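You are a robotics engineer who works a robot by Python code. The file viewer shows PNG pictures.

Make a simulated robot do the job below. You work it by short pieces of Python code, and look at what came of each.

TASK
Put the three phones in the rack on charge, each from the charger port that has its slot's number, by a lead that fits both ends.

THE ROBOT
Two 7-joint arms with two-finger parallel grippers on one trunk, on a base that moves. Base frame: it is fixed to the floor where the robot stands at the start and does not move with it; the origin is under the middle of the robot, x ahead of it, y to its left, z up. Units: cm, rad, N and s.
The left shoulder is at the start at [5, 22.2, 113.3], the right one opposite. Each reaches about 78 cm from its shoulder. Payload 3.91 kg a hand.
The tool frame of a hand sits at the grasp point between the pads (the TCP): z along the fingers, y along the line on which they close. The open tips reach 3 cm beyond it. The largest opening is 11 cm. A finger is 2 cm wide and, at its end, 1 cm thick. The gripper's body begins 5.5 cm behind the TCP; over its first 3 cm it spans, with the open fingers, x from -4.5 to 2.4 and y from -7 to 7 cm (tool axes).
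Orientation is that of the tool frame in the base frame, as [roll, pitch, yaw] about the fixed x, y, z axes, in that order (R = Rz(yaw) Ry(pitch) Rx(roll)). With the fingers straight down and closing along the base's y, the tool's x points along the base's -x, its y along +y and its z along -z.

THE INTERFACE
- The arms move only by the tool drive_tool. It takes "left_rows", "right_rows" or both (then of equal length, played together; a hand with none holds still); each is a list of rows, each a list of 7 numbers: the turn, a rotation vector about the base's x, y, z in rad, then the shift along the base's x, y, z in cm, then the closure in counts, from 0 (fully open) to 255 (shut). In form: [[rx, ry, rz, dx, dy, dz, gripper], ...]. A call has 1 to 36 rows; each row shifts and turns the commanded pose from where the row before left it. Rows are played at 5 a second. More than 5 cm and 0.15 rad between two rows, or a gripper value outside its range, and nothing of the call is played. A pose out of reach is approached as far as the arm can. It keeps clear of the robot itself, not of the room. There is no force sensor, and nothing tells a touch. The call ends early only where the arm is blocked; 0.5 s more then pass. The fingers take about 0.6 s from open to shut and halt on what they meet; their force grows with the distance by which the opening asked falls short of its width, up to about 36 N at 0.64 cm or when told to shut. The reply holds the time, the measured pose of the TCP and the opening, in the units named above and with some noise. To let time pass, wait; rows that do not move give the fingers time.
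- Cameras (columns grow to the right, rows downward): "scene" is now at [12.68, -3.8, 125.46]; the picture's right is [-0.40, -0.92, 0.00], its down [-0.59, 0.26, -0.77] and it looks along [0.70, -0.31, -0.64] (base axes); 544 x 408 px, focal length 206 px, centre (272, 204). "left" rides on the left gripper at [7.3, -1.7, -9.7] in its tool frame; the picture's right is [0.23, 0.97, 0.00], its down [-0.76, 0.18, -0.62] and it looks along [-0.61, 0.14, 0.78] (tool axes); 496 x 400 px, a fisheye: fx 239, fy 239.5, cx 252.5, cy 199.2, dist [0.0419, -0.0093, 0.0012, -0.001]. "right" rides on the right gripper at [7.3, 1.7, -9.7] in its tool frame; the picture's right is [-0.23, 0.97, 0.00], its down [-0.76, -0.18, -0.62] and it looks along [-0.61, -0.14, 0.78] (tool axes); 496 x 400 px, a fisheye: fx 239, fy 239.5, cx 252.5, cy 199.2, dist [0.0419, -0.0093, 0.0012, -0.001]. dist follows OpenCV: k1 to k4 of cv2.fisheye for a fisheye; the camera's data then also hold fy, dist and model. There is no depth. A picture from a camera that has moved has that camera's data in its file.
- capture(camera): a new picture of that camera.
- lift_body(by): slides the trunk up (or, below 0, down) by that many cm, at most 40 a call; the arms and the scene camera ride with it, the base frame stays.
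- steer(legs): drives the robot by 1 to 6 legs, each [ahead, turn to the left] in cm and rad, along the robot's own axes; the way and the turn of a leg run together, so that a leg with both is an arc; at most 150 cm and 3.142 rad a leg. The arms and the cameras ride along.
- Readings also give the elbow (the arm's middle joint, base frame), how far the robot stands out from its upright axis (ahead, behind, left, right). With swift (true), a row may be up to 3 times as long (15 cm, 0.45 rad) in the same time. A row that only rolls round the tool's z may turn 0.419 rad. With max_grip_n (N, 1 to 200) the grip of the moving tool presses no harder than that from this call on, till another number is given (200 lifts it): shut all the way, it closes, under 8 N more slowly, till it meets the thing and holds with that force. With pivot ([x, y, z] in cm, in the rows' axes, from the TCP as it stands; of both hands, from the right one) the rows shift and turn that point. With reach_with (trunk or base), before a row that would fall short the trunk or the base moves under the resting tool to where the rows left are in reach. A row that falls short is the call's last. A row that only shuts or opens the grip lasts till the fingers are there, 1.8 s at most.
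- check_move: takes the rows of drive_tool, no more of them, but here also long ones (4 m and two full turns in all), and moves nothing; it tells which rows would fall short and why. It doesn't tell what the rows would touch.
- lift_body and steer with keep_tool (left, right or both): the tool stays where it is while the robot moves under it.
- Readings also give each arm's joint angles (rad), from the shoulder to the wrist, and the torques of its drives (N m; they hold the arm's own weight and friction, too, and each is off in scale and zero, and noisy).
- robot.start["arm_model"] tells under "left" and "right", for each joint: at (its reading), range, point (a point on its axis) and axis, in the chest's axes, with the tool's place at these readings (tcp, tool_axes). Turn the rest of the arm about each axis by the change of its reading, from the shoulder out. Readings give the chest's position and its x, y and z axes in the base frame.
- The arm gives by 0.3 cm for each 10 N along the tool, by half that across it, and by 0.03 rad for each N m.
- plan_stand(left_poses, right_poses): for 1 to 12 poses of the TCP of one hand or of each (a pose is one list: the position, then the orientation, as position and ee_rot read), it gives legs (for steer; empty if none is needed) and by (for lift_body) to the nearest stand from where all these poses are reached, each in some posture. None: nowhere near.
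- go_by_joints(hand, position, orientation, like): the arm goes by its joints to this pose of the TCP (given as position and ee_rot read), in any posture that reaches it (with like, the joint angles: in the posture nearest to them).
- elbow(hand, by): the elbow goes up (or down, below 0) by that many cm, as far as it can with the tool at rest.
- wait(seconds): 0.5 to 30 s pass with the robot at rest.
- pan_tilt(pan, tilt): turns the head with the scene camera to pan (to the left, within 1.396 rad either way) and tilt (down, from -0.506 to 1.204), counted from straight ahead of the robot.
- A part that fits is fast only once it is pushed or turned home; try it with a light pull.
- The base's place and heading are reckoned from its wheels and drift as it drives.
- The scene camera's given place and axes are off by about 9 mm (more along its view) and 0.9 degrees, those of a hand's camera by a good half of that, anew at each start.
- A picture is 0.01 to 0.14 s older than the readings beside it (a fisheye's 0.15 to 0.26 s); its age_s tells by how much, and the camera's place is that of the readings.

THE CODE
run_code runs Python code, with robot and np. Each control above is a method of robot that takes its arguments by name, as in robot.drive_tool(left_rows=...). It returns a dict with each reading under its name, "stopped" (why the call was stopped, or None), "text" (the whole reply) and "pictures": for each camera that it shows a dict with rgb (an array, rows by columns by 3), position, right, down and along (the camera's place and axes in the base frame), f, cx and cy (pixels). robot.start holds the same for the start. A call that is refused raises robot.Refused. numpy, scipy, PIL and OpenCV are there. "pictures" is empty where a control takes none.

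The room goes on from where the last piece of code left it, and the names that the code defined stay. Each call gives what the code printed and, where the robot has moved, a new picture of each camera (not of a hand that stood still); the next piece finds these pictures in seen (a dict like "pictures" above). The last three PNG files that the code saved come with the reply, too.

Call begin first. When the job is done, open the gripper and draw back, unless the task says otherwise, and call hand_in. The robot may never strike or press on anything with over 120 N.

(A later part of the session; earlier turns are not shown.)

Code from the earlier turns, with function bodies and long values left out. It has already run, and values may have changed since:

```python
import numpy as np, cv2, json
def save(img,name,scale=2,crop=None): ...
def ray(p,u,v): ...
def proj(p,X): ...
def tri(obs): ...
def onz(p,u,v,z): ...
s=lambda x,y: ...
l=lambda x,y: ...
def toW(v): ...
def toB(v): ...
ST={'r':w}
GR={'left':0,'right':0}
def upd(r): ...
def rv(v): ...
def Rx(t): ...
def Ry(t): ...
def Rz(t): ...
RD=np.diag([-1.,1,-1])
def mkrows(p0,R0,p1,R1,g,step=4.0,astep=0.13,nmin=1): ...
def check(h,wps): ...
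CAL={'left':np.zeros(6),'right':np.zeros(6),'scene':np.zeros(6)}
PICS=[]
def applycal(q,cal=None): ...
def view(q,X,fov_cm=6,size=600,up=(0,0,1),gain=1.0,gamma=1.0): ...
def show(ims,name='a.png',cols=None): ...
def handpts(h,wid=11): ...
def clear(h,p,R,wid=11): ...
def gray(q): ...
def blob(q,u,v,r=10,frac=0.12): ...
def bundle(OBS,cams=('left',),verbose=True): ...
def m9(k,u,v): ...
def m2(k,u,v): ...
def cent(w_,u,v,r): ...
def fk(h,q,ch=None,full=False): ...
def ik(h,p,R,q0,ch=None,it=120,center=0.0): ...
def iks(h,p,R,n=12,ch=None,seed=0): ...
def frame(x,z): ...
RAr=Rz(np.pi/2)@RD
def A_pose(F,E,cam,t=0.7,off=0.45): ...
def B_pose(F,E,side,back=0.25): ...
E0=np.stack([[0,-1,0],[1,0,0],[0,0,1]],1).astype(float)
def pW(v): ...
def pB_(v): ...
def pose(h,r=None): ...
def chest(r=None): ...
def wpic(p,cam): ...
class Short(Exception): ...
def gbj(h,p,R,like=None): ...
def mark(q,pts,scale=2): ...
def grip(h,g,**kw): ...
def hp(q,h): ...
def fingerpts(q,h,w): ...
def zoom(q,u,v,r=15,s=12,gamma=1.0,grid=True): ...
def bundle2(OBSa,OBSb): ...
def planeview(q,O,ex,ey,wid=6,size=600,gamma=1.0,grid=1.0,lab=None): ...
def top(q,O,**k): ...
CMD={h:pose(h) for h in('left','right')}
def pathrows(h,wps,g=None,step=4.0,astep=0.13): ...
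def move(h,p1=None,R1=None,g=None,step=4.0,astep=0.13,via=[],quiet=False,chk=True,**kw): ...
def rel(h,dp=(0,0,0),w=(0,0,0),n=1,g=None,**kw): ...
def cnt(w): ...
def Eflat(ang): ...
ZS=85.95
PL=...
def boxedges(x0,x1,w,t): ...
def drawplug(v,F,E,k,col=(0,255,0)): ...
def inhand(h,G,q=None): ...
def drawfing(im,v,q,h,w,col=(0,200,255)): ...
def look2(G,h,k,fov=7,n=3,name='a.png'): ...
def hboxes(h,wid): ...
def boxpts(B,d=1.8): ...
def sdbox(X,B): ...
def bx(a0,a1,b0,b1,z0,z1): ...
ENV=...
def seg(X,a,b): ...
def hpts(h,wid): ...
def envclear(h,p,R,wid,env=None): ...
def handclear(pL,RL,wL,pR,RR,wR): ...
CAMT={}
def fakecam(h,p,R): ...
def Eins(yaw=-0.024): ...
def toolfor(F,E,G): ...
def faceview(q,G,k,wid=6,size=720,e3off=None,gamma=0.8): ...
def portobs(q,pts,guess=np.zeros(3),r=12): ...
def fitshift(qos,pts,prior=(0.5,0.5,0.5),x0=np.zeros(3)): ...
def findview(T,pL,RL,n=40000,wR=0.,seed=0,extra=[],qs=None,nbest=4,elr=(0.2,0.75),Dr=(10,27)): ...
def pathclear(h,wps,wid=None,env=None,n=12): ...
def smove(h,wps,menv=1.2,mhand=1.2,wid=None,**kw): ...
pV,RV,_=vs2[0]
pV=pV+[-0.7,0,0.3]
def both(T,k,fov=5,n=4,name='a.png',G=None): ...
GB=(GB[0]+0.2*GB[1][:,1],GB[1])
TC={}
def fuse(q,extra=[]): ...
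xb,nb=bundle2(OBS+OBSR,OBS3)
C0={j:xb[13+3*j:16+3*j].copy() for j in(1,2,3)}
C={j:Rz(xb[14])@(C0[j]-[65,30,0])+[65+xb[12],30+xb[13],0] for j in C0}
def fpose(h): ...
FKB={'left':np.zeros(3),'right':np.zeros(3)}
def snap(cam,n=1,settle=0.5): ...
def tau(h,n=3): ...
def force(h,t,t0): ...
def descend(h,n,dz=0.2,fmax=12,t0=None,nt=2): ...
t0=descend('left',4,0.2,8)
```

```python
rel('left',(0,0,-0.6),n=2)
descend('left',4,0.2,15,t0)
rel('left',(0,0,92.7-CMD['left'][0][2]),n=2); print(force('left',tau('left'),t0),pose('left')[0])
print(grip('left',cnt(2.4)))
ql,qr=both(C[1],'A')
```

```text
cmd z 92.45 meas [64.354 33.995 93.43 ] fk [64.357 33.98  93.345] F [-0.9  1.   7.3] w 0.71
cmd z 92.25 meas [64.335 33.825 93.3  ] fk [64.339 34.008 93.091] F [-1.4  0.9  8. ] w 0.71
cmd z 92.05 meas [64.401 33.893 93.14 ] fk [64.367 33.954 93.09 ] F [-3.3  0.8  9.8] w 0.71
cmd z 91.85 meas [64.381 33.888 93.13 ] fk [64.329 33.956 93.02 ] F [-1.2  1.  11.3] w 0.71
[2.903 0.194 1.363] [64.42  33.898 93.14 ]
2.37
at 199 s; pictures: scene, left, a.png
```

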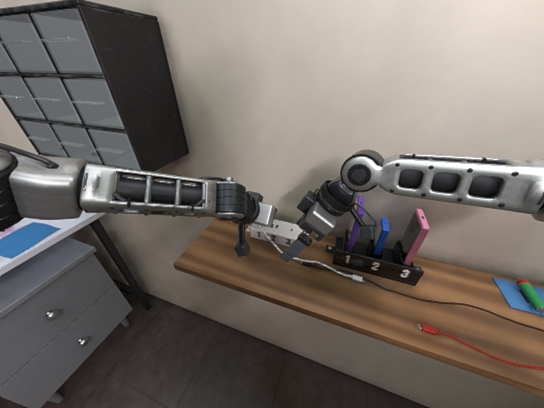

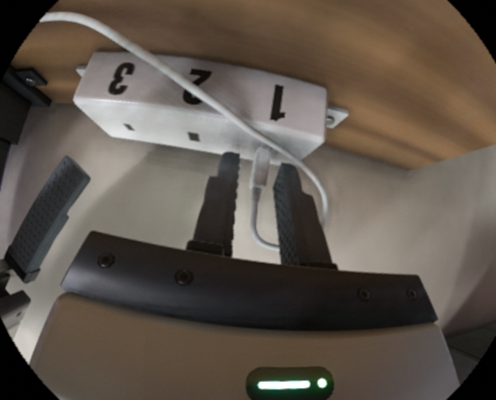

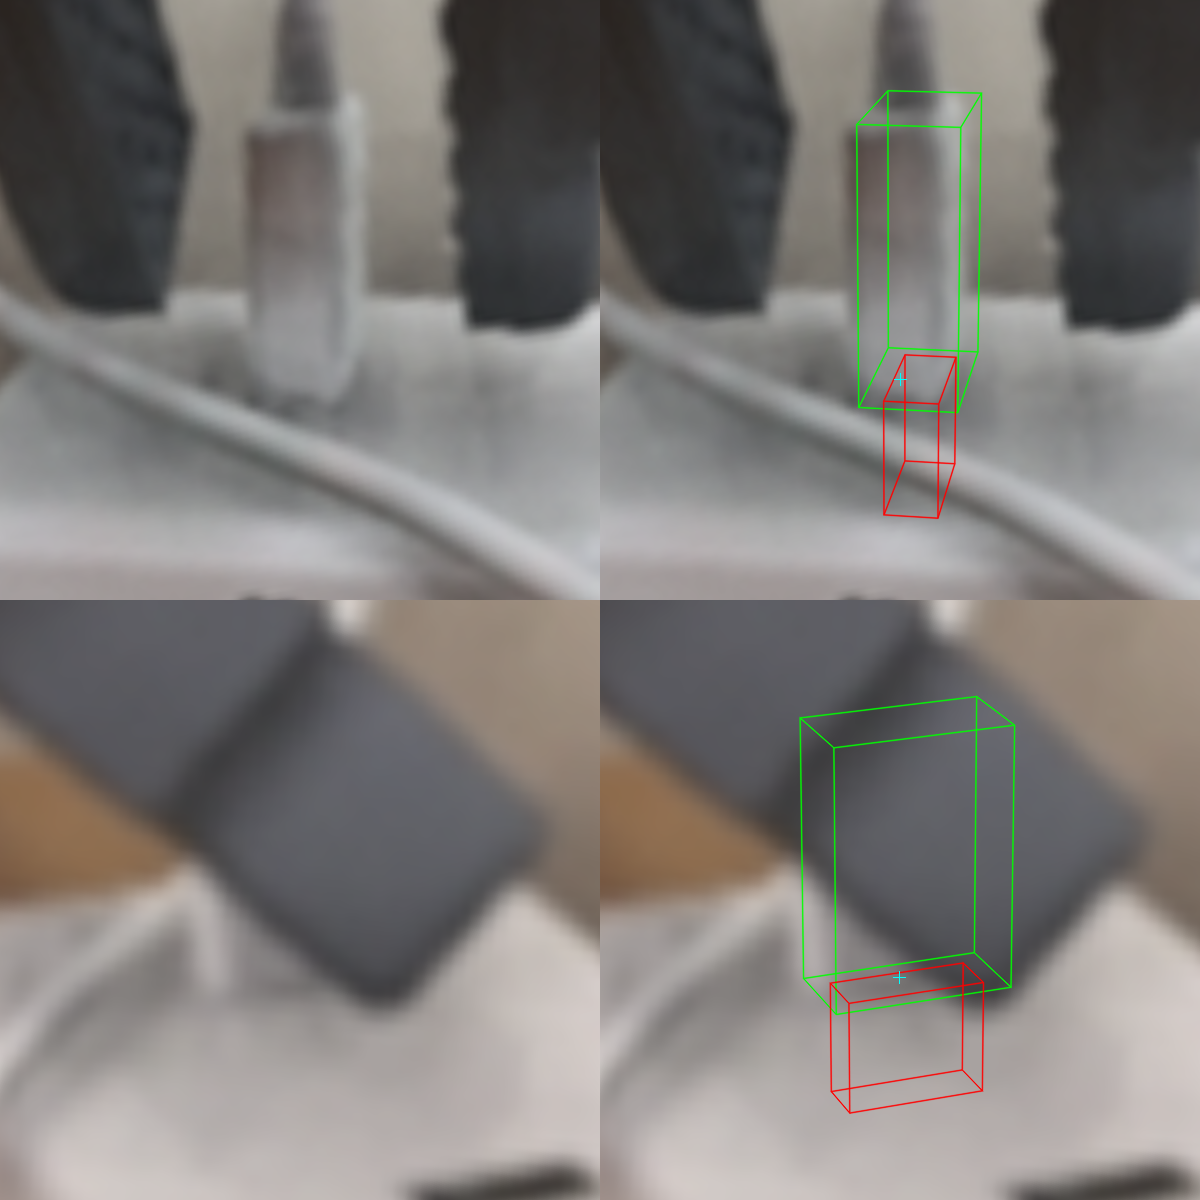

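```python
pL,RL=CMD['left']
move('left',pL-7*RL[:,2],step=1.2)
ql,qr=both(C[1],'A',G=(GB[0]+[0,0,7],GB[1]))
move('left',[48,50,108],Rz(0.2)@Ry(-0.3)@RD)
smove('right',[(pV+[-3,0,3],RV),([50,17,105],RV),([52,17,104],RD)],step=3)
q=snap('right',3)
show([planeview(q,[57,16,86.3],[0,-1,0],[1,0,0],40,1200,1.0,5.0)[250:950]],'b.png')
```

```text
left at [59.404 34.118 97.87 ] err [0.284 0.226 0.22 ] aerr [ 0.    -0.001  0.004] w 2.37 q [ 1.82  0.47 -1.95  1.82  0.93 -0.89  1.31]
left at [ 48.259  50.057 108.2  ] err [0.259 0.057 0.2  ] aerr [-0.004 -0.001  0.003] w 2.37 q [ 2.14  0.86 -1.9   1.76  1.75 -1.38  0.72]
right at [ 52.085  17.092 104.04 ] err [0.085 0.092 0.04 ] aerr [-0.002  0.001 -0.009] w 10.99 q [ 2.08  0.54 -1.89  1.82  1.98 -1.44  1.53]
at 208 s; pictures: scene, right, left, a.png, b.png
```

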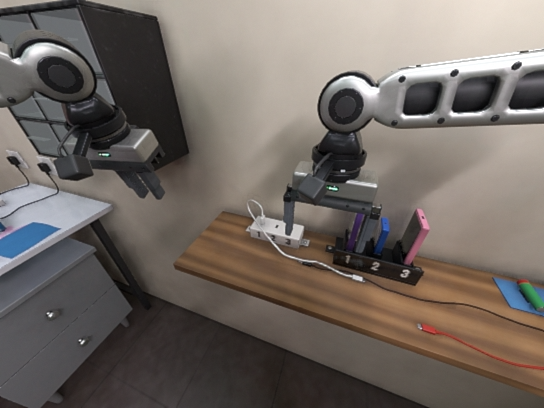

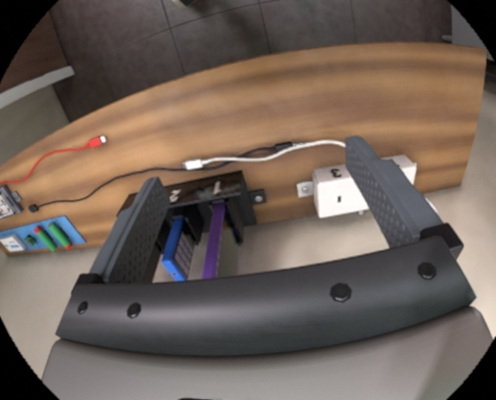

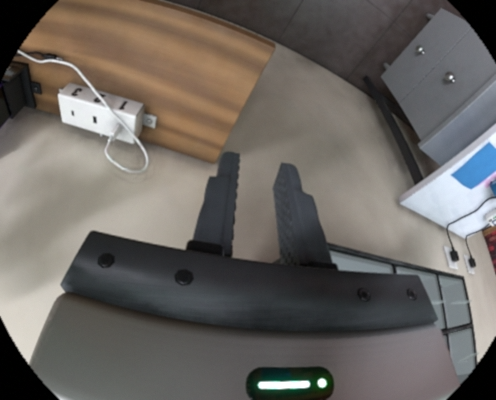

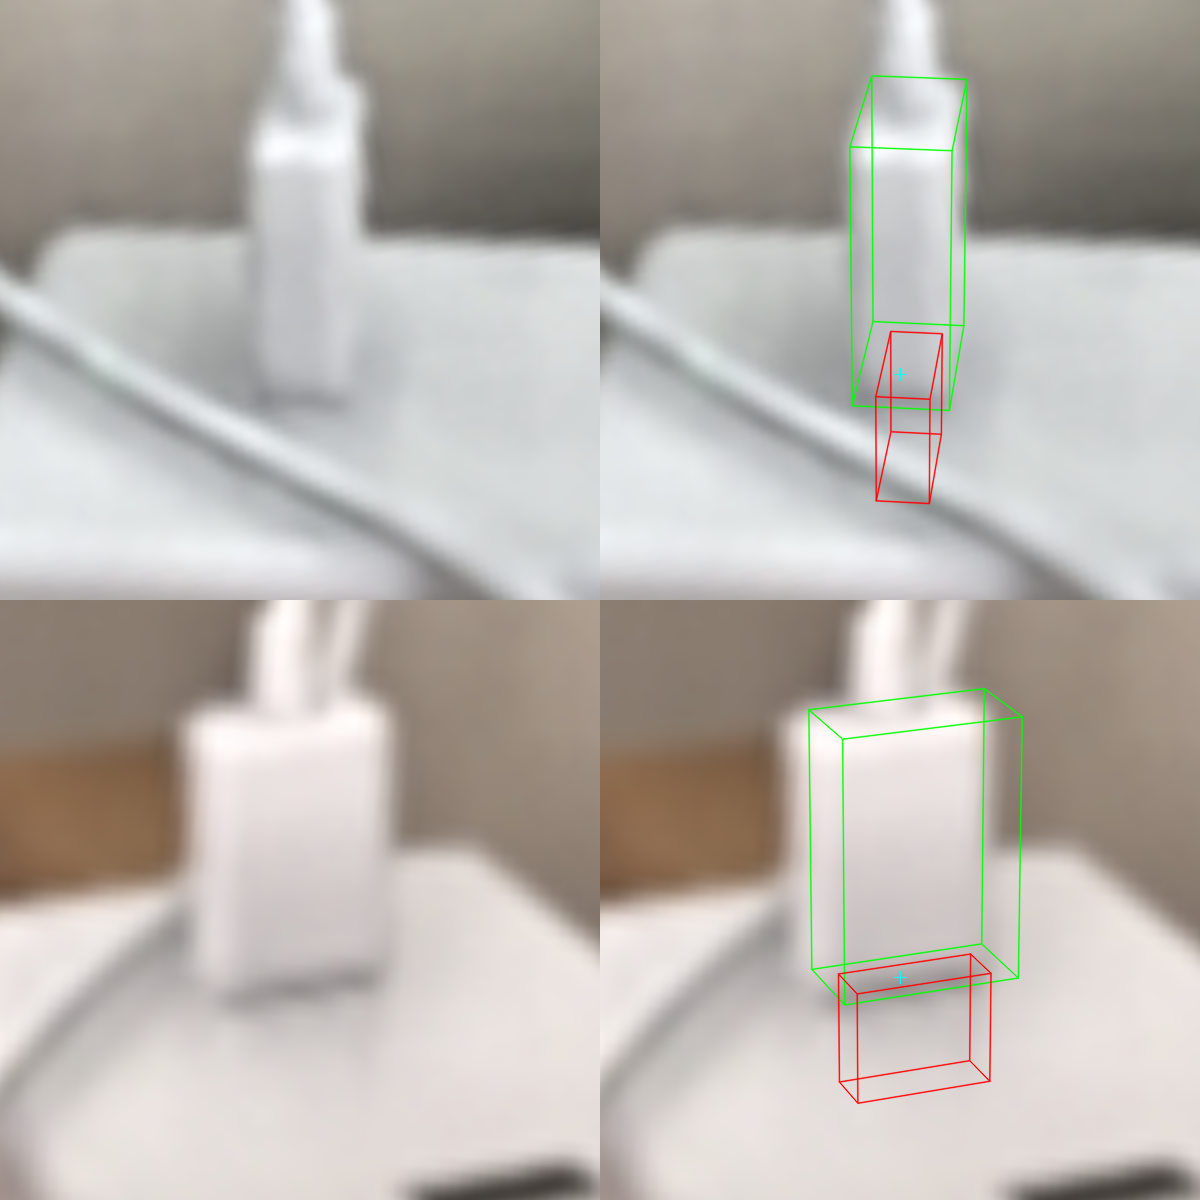

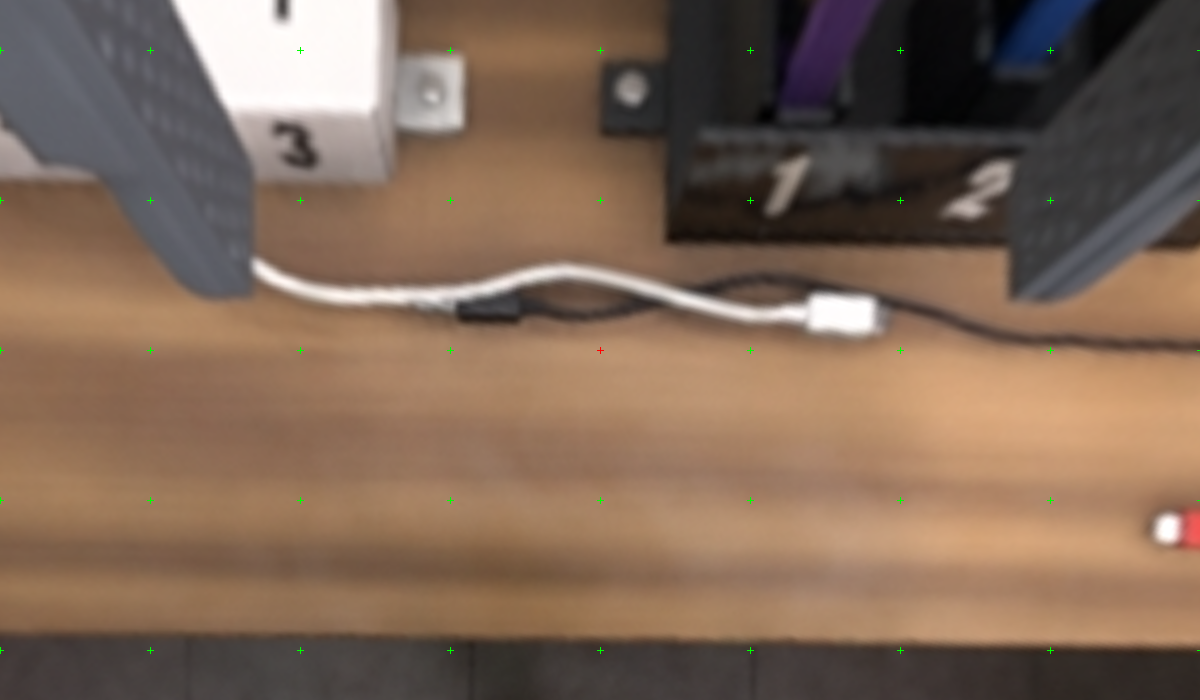

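```python
def snapf(cam,n=3): return snap(cam,n)
GR['right']=cnt(2.0)
smove('right',[([54,18,100],RAr),([58.5,17.5,94],RAr)],wid=2,menv=1.0,step=2.5)
q=snap('right',3)
show([planeview(q,[58,15,86.25],[0,-1,0],[1,0,0],20,1400,0.7,1.0)[400:1000]],'b.png')
print(envclear('right',np.array([59.6,17.3,89]),RAr,1.5))
```

```text
right at [58.455 17.636 93.88 ] err [-0.045  0.136 -0.12 ] aerr [-0.006  0.003 -0.006] w 2.01 q [ 1.74  0.52 -1.84  1.6   1.72 -1.39 -0.17]
0.05000000000000426
at 212 s; pictures: scene, right, b.png
```

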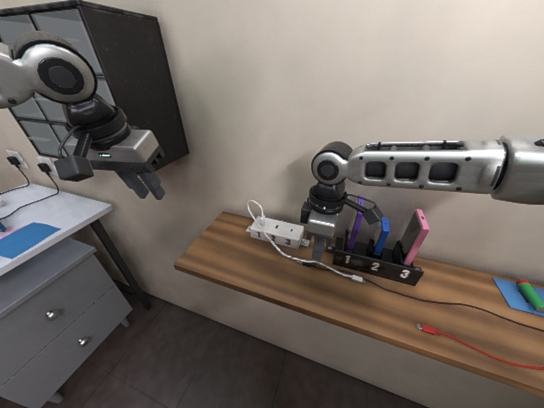

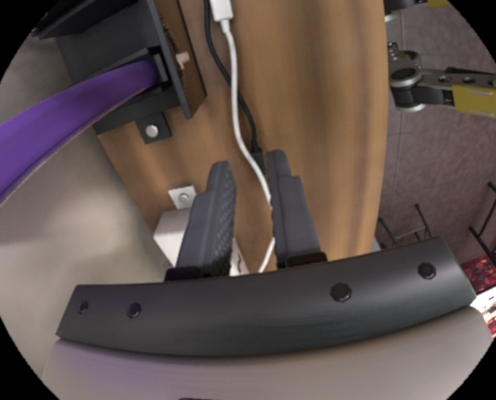

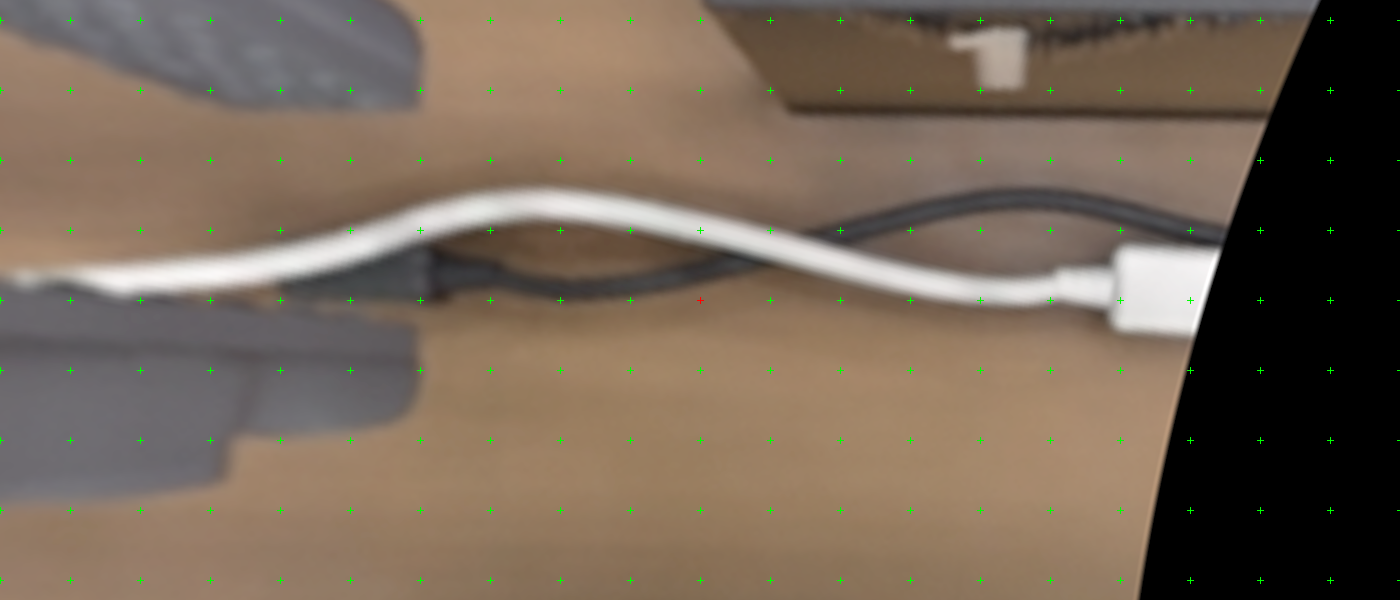

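```python
ENV2=[e for i,e in enumerate(ENV) if i not in(1,3)]+[bx(60.4,70,-4.8,14.0,86,92)]
ENV[3]=bx(60.2,70,-4.8,14.0,86,92)
print(envclear('right',np.array([59.2,16.7,89.5]),RAr,1.6,ENV2))
move('right',[59.2,16.6,91.0],RAr,g=cnt(1.7),step=1.0)
q=snap('right',2); im1=q['rgb']
move('right',[59.2,16.6,89.55],RAr,step=0.5)
q=snap('right',2); im2=q['rgb']
show([cv2.resize(x_[60:300,130:370],None,fx=3,fy=3,interpolation=cv2.INTER_CUBIC) for x_ in(im1,im2)])
```

```text
1.063014581273466
right at [59.289 16.66  91.01 ] err [0.089 0.06  0.01 ] aerr [-0.005  0.003 -0.006] w 1.74 q [ 1.71  0.53 -1.89  1.58  1.7  -1.33 -0.2 ]
right at [59.26  16.694 89.42 ] err [ 0.06   0.094 -0.13 ] aerr [-0.006  0.003 -0.007] w 1.74 q [ 1.68  0.53 -1.9   1.58  1.67 -1.3  -0.2 ]
at 215 s; pictures: scene, right, a.png
```

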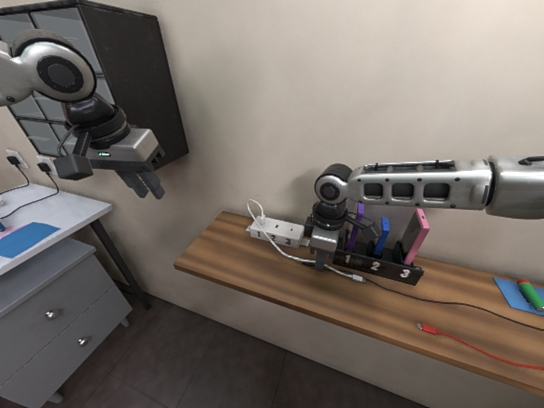

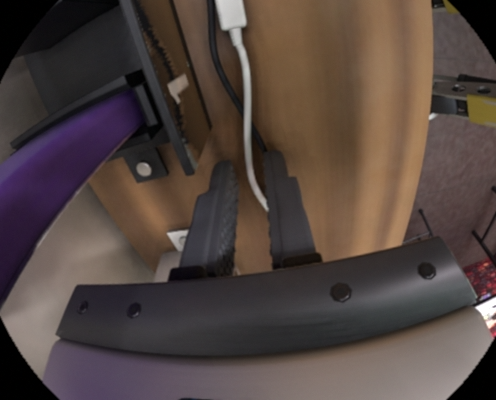

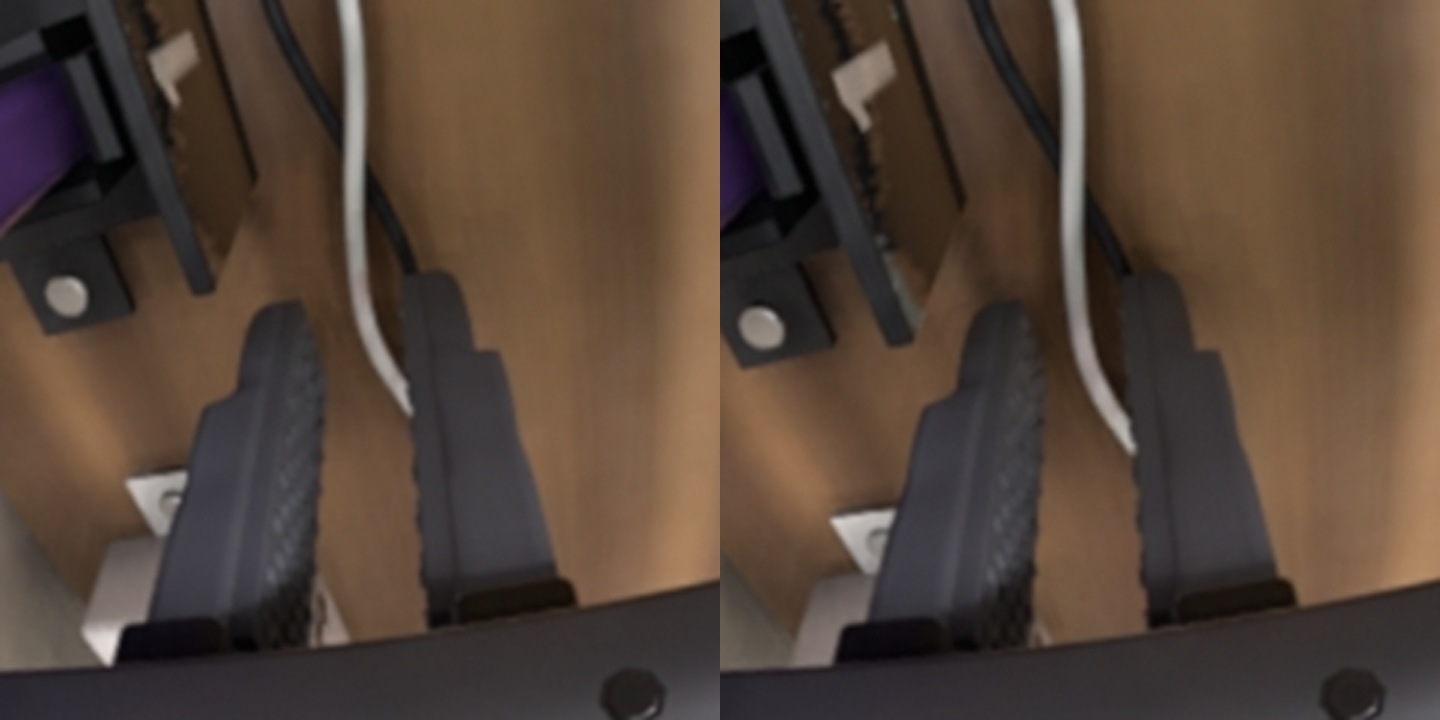

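```python
print(grip('right',255,max_grip_n=15)); upd(robot.wait(seconds=0.6)); print(ST['r']['right_gripper_width'])
move('right',[58,17.2,93],RAr,step=1.0)
move('right',[55,19,97],RAr,step=1.5)
print(ST['r']['right_gripper_width'])
```

```text
0.23
0.3
right at [57.925 17.121 92.99 ] err [-0.075 -0.079 -0.01 ] aerr [-0.005  0.003 -0.007] w 0.3 q [ 1.74  0.54 -1.86  1.63  1.71 -1.37 -0.16]
right at [55.212 19.211 96.87 ] err [ 0.212  0.211 -0.13 ] aerr [-0.005  0.003 -0.006] w 0.3 q [ 1.82  0.49 -1.82  1.69  1.78 -1.42 -0.06]
0.3
at 219 s; pictures: scene, right
```

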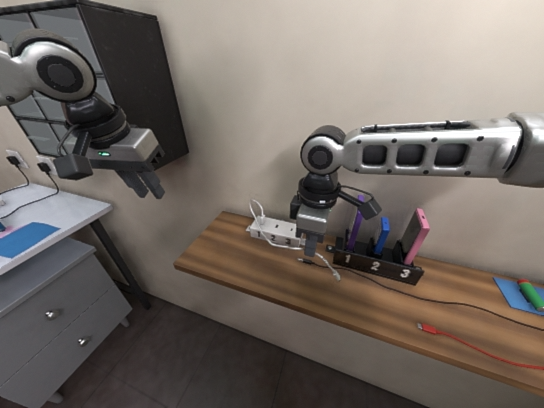

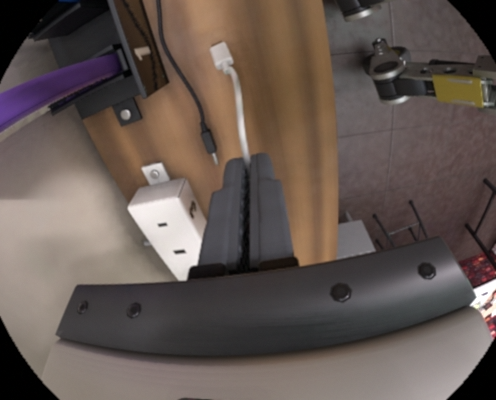

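```python
move('right',[52,32,97],RAr,step=2.0)
s1=snap('scene',1)
move('right',[51.5,40,89.5],RAr,step=1.2)
q=snap('right',2); s2_=snap('scene',1,0)
show([cv2.resize(x_['rgb'][130:330,150:400],None,fx=3,fy=3,interpolation=cv2.INTER_CUBIC) for x_ in(s1,s2_)])
```

```text
right at [52.178 32.183 97.05 ] err [0.178 0.183 0.05 ] aerr [-0.006  0.003 -0.006] w 0.3 q [ 1.75  0.06 -1.76  1.29  1.79 -1.46 -0.01]
right at [51.597 40.173 89.36 ] err [ 0.097  0.173 -0.14 ] aerr [-0.005  0.003 -0.007] w 0.3 q [ 1.56 -0.28 -1.79  0.79  1.72 -1.42 -0.16]
at 225 s; pictures: scene, right, a.png
```

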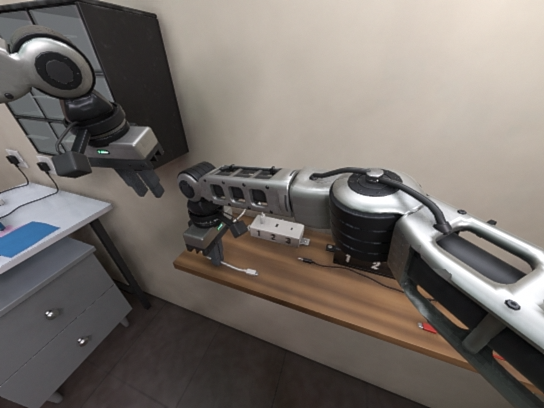

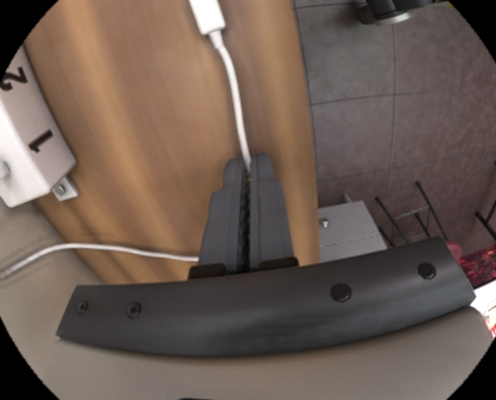

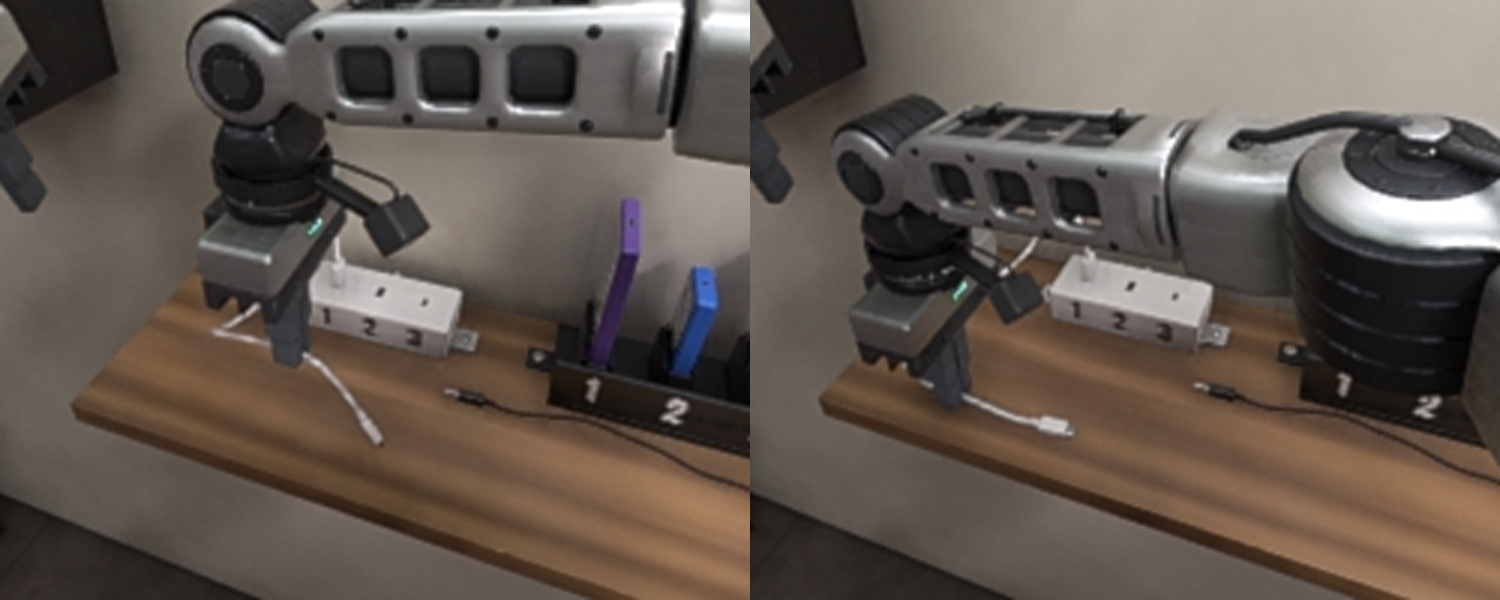

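```python
move('right',[54,38.5,89.3],RAr,step=0.8)
grip('right',cnt(1.0),max_grip_n=200); grip('right',cnt(2.5))
move('right',[53,37,95],RAr,step=1.5)
move('right',[52,25,102],RD,step=3)
q=snap('right',2)
```

```text
right at [53.979 38.659 89.31 ] err [-0.021  0.159  0.01 ] aerr [-0.005  0.003 -0.007] w 0.3 q [ 1.56 -0.23 -1.78  0.78  1.71 -1.42 -0.21]
right at [53.063 37.098 95.   ] err [0.063 0.098 0.   ] aerr [-0.005  0.003 -0.007] w 2.46 q [ 1.66 -0.13 -1.73  0.97  1.74 -1.48 -0.12]
right at [ 52.091  25.045 101.82 ] err [ 0.091  0.045 -0.18 ] aerr [ 0.006 -0.004 -0.002] w 2.46 q [ 1.92  0.3  -1.76  1.58  1.9  -1.48  1.58]
at 233 s; pictures: scene, right
```

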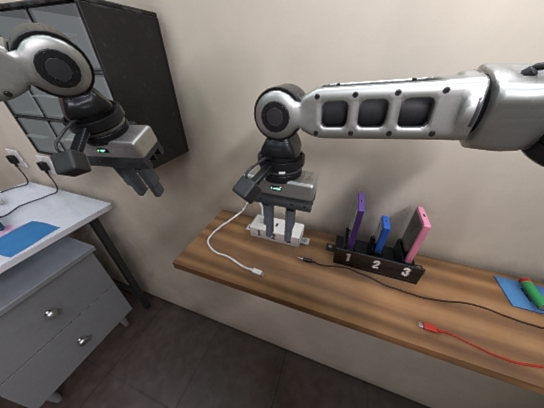

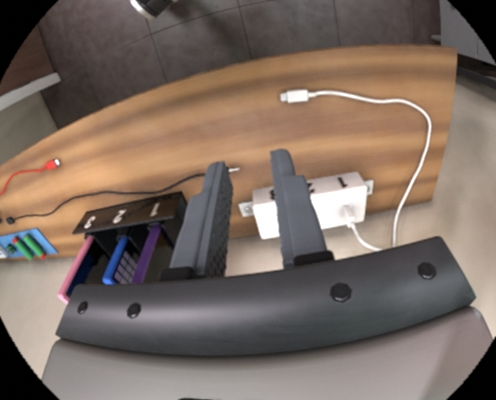

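```python
Rk=Rz(-np.pi/2+0.03)@RD
smove('right',[([56,23,97],Rk),([58.2,21.3,92],Rk)],menv=1.0,step=2.5)
q=snap('right',4)
show([top(q,[58.2,20.5,86.6],gamma=0.6),top(q,[58.2,20.5,86.3],gamma=0.6)])
```

```text
right at [58.423 21.402 91.83 ] err [ 0.223  0.102 -0.17 ] aerr [ 0.001  0.003 -0.001] w 2.46 q [ 1.83  0.35 -2.03  1.48  1.86 -1.24  2.92]
at 236 s; pictures: scene, right, a.png
```

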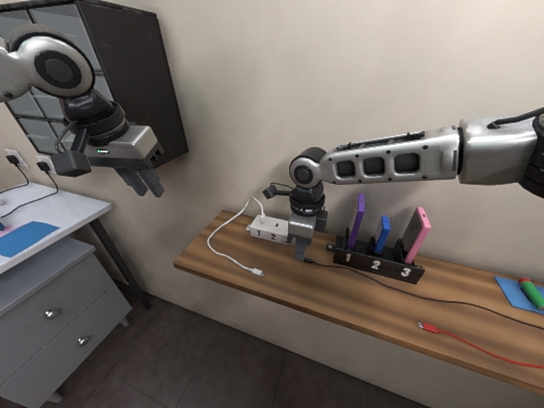

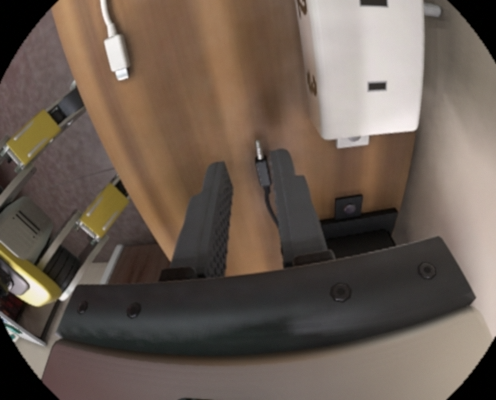

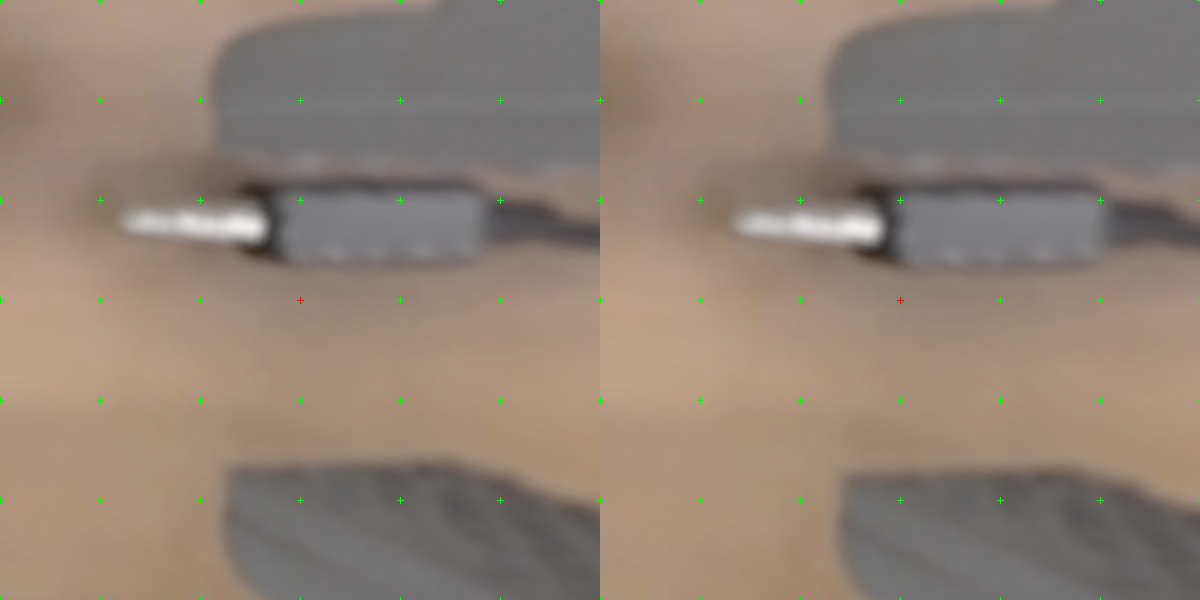

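```python
PL['B']=dict(L=2.08,w=0.72,t=0.72,tl=1.35,tw=0.35,tt=0.35)
def pickdown(F,ang,k,cam=1,eo=(0.08,0.08,0),op=None):
    E=Eflat(ang); pA,RA=A_pose(np.array([F[0],F[1],ZS+PL[k]['t']/2]),E,cam,PL[k]['t'])
    pA=pA-np.array(eo)
    move('right',pA+[0,0,1.2],RA,g=cnt(op or PL[k]['w']+1.4),step=1.0,quiet=True)
    move('right',pA+[0,0,0.35],RA,step=0.4,quiet=True)
    t0=tau('right',2)
    for i in range(6):
        rel('right',(0,0,-0.1)); f=force('right',tau('right',2),t0)
        print(round(CMD['right'][0][2],2),fpose('right')[0],np.round(f,1))
        if f[2]>1.5: break
    q=snap('right',3); return q
q=pickdown([58.92,20.72],np.pi/2,'B')
def drawA(q,O,k):
    im=top(q,O,gamma=0.6); p,R=hp(q,'right')
    for s_ in(-1,1):
        pts=[p+R@np.array([x_,s_*ST['r']['right_gripper_width']/2,3]) for x_ in(-1,1)]
        pp=[(int(300-(t[1]-O[1])*100),int(300-(t[0]-O[0])*100)) for t in pts]; cv2.line(im,pp[0],pp[1],(0,200,255),1)
    return im
show([drawA(q,[58.92,20.72,86.65],'B')])
```

```text
89.28 [58.929 21.176 89.282] [ 0.2 -0.1 -0.4]
89.18 [58.884 21.177 89.146] [ 0.2 -0.4  0.1]
89.08 [58.953 21.165 89.039] [ 0.2 -0.5  0.6]
88.98 [58.889 21.143 88.942] [ 0.2 -0.2  0.5]
88.88 [58.885 21.142 88.945] [ 0.  -0.7  2.9]
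at 244 s; pictures: scene, right, a.png
```

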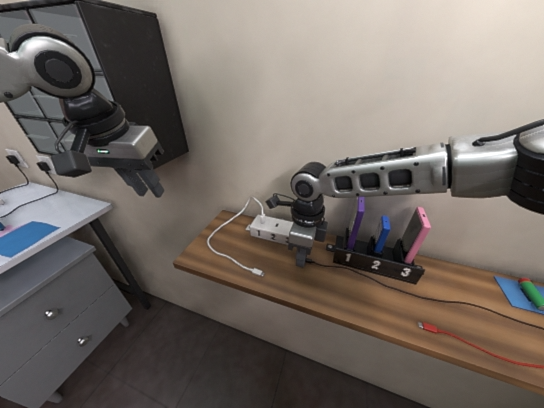

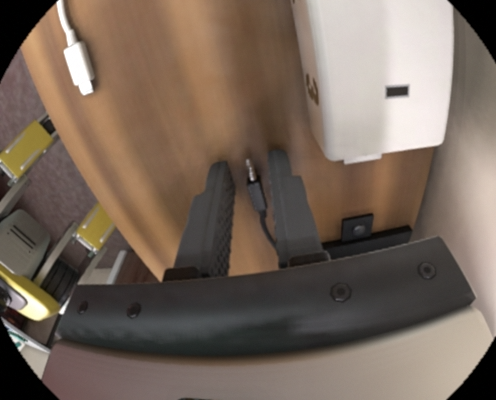

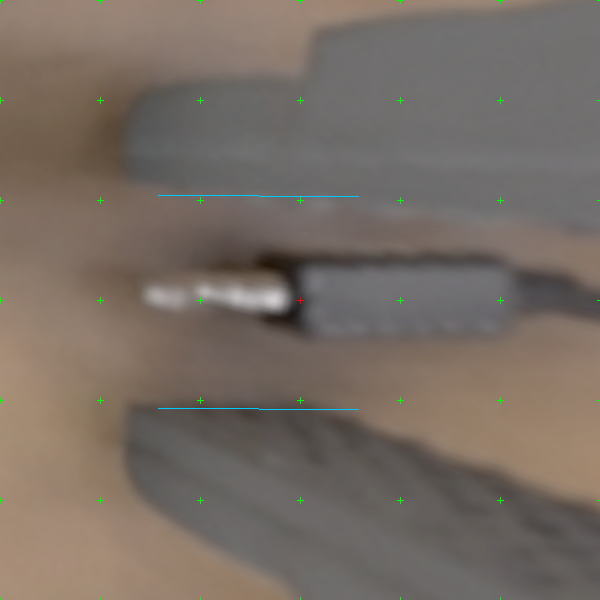

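```python
def closeA(k):
    rel('right',(0,0,0.17)); grip('right',cnt(PL[k]['w']+0.45)); grip('right',255,max_grip_n=20); upd(robot.wait(seconds=0.6))
    print('width',ST['r']['right_gripper_width'],fpose('right')[0])
closeA('B')
move('right',CMD['right'][0]+[-1,0,5],step=1.5)
move('left',[38,52,110],Rz(0.3)@Ry(-0.2)@RD)
smove('right',[([52,19,101],Rz(-0.3)@RD)],step=2)
def turn(dh):
    r=upd(robot.steer(legs=[[0,float(dh)]])); 
    for h in('left','right'): CMD[h]=fpose(h)
    cp,cR=chest(); print(r['stopped'],cp,np.arctan2(cR[1,0],cR[0,0]),CMD['left'][0],CMD['right'][0])
turn(-0.45)
robot.pan_tilt(pan=0,tilt=0.65)
```

```text
width 0.82 [58.904 21.18  88.973]
right at [57.905 21.127 94.11 ] err [0.065 0.037 0.06 ] aerr [ 0.     0.001 -0.003] w 0.82 q [ 1.87  0.37 -2.01  1.52  1.88 -1.27  2.96]
left at [ 38.301  52.042 110.03 ] err [0.301 0.042 0.03 ] aerr [ 0.002 -0.007  0.003] w 2.37 q [ 2.31  1.1  -1.92  1.99  1.85 -1.59  0.8 ]
right at [ 52.151  19.119 100.96 ] err [ 0.151  0.119 -0.04 ] aerr [ 0.003  0.    -0.006] w 0.82 q [ 1.96  0.49 -1.84  1.78  1.9  -1.43  1.88]
None [  9.939  12.457 113.28 ] -0.10289876484049666 [ 52.673  35.626 109.979] [ 50.725   0.048 100.873]
at 254 s; pictures: scene, right, left
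```

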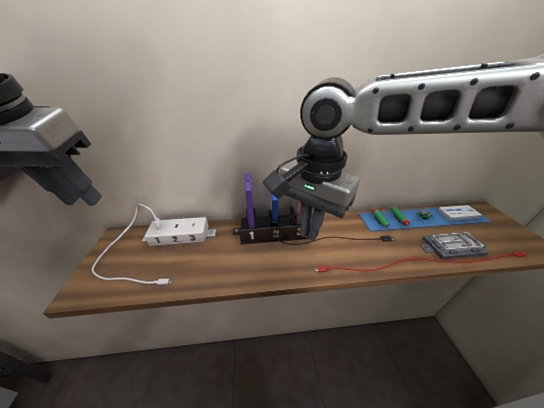

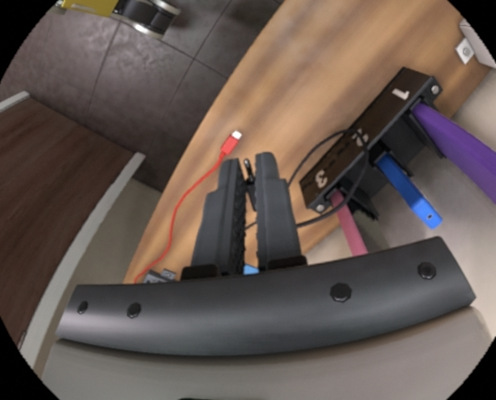

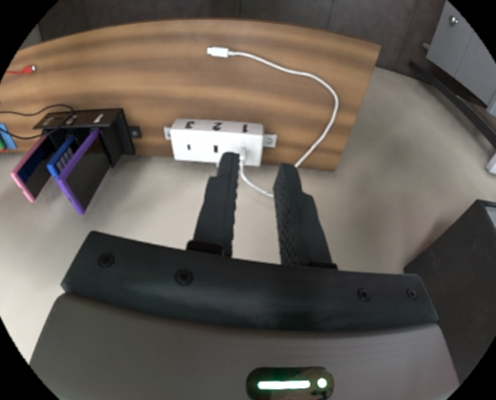

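```python
PL['B'].update(w=0.85,t=0.85)
def pose_f(h):
    a=pose(h); b=fk(h,ST['r'][h+'_joint angles']); return (a[0]+b[0])/2,a[1]
def inhand(h,G,q=None):
    p,R=(pose_f(h) if q is None else hp(q,h)); return p+R@G[0],R@G[1]
def GAfor(k,off=0.45): return (np.array([-off,0,3.05-PL[k]['t']/2]),np.stack([[1,0,0],[0,-1,0],[0,0,-1]],1).astype(float))
def look2(G,h,k,fov=7,n=3,name='a.png'):
    ql=snap('left',n); qr=snap('right',n,0); out=[]
    for q in(ql,qr):
        if q['cam']!=h: q['left' if h=='left' else 'righth']=pose_f(h)
        F,E=inhand(h,G,q); up=E[:,2] if q is ql else -E[:,0]
        v=view(q,F,fov,600,up=up,gamma=0.65); im=drawplug(v,F,E,k)
        for hh in('left','right'): drawfing(im,v,q,hh,ST['r'][hh+'_gripper_width'])
        out+=[v,im]
    show(out,name,cols=2); return ql,qr
def heading():
    cR=chest()[1]; return np.arctan2(cR[1,0],cR[0,0])
def present(k,Fh,via=[]):
    Eh=Rz(-0.6+heading())@Rx(0.7)@E0
    pA,RA=A_pose(np.array(Fh,float),Eh,1,PL[k]['t'])
    smove('right',list(via)+[(pA,RA)],step=2)
def approachB(G,k,back=0.3):
    F,E=inhand('right',G); pB,RB=B_pose(F,E,1,back); zB=RB[:,2]
    smove('left',[(pB-13*zB+[0,0,3],RB),(pB-4*zB,RB)],g=cnt(2.6),mhand=0.8)
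GA=GAfor('B')
present('B',[51,8,104])
approachB(GA,'B',0.45)
ql,qr=look2(GA,'right','B')
```

```text
right at [ 49.72    6.306 105.88 ] err [ 0.048 -0.126  0.139] aerr [ 0.     0.    -0.004] w 0.81 q [ 1.9   0.72 -1.67  2.17  1.48 -0.92  0.6 ]
left at [ 50.776  14.101 108.17 ] err [-0.068 -0.025  0.16 ] aerr [ 0.004 -0.002 -0.003] w 2.6 q [ 1.96  1.03 -1.89  2.18  2.08 -0.4   0.65]
at 261 s; pictures: scene, right, left, a.png
```

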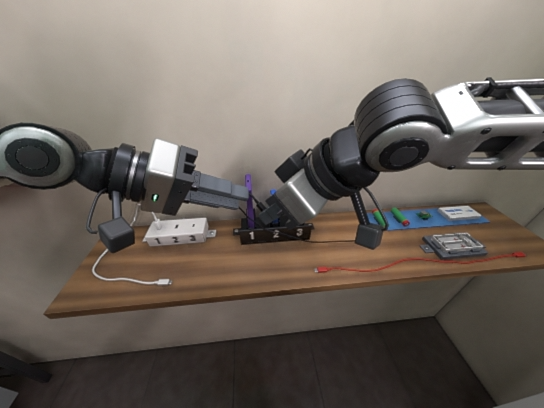

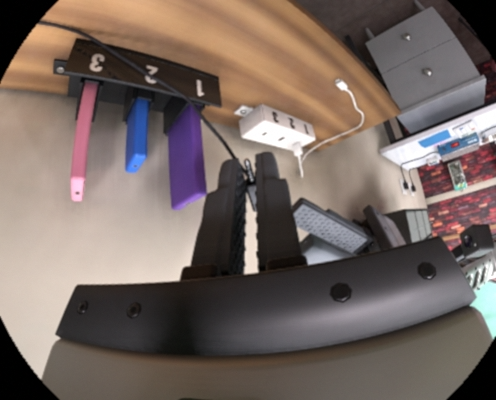

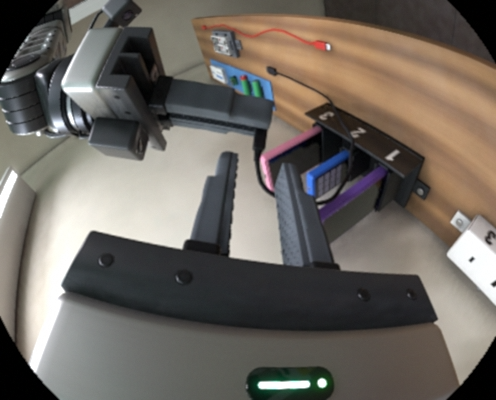

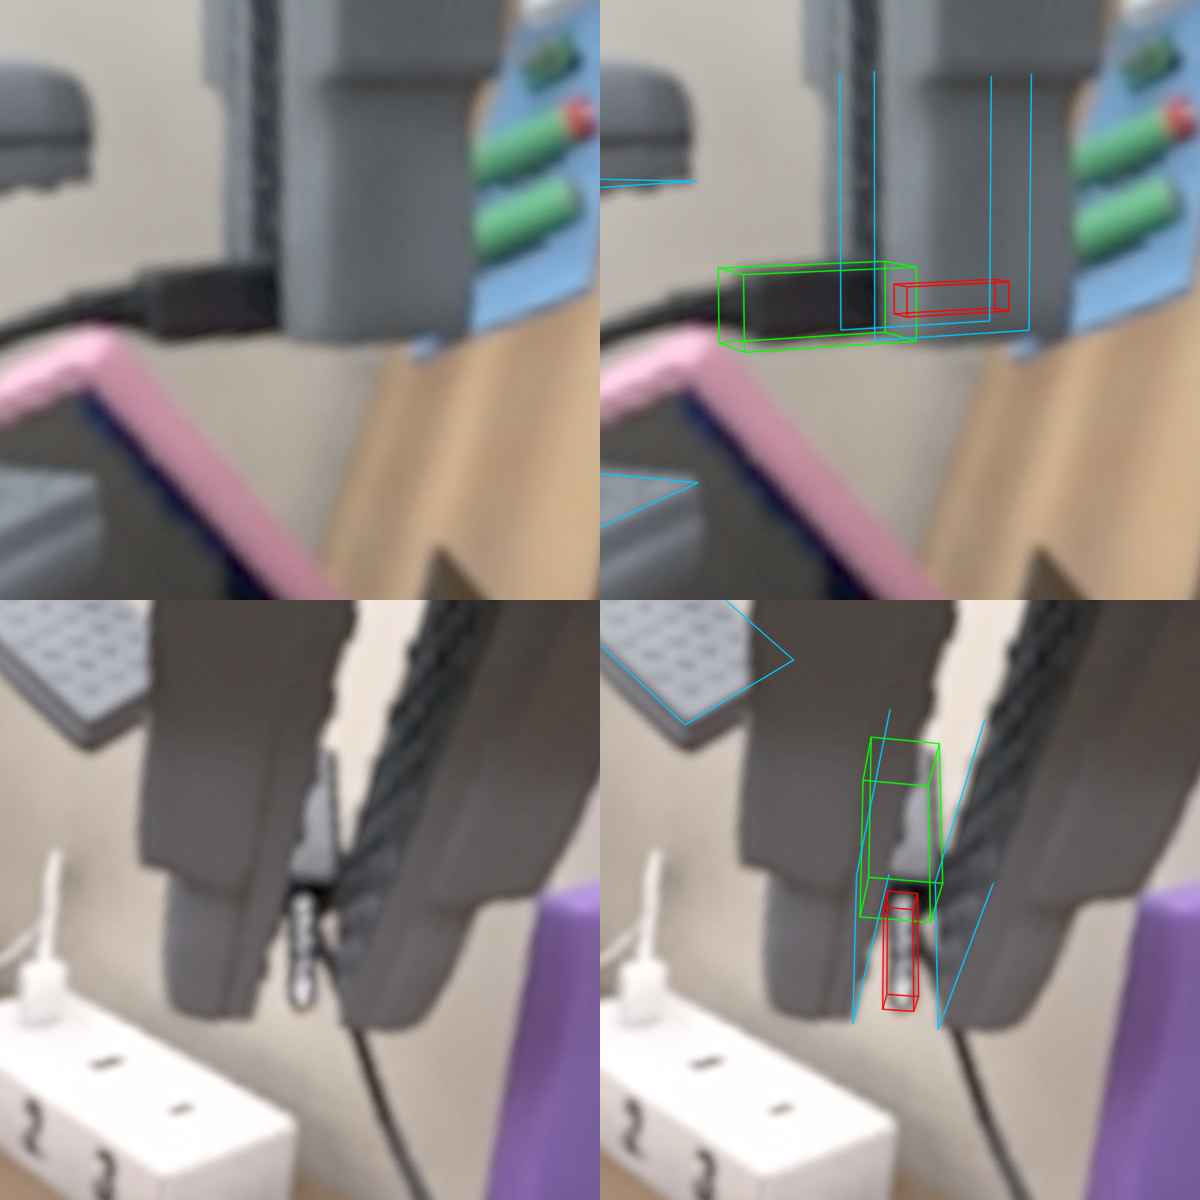

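```python
PL['B']['L']=2.0
def advanceB(G,back,d3=0.08):
    F,E=inhand('right',G); pB,RB=B_pose(F+d3*E[:,2],E,1,back); zB=RB[:,2]
    eL=pose_f('left')[0]-CMD['left'][0]
    move('left',pB-1.0*zB-eL,RB,step=1.0,g=cnt(2.2),quiet=True)
    eL=(eL+pose_f('left')[0]-CMD['left'][0])/2
    move('left',pB-eL,RB,step=0.5,quiet=True)
    p,R=pose_f('left'); F,E=inhand('right',G)
    print('corner in plug frame',E.T@(p+R@[1,0,3]-F))
advanceB(GA,0.35)
ql,qr=look2(GA,'right','B')
```

```text
corner in plug frame [-0.334  0.056  0.066]
at 263 s; pictures: scene, left, a.png
```

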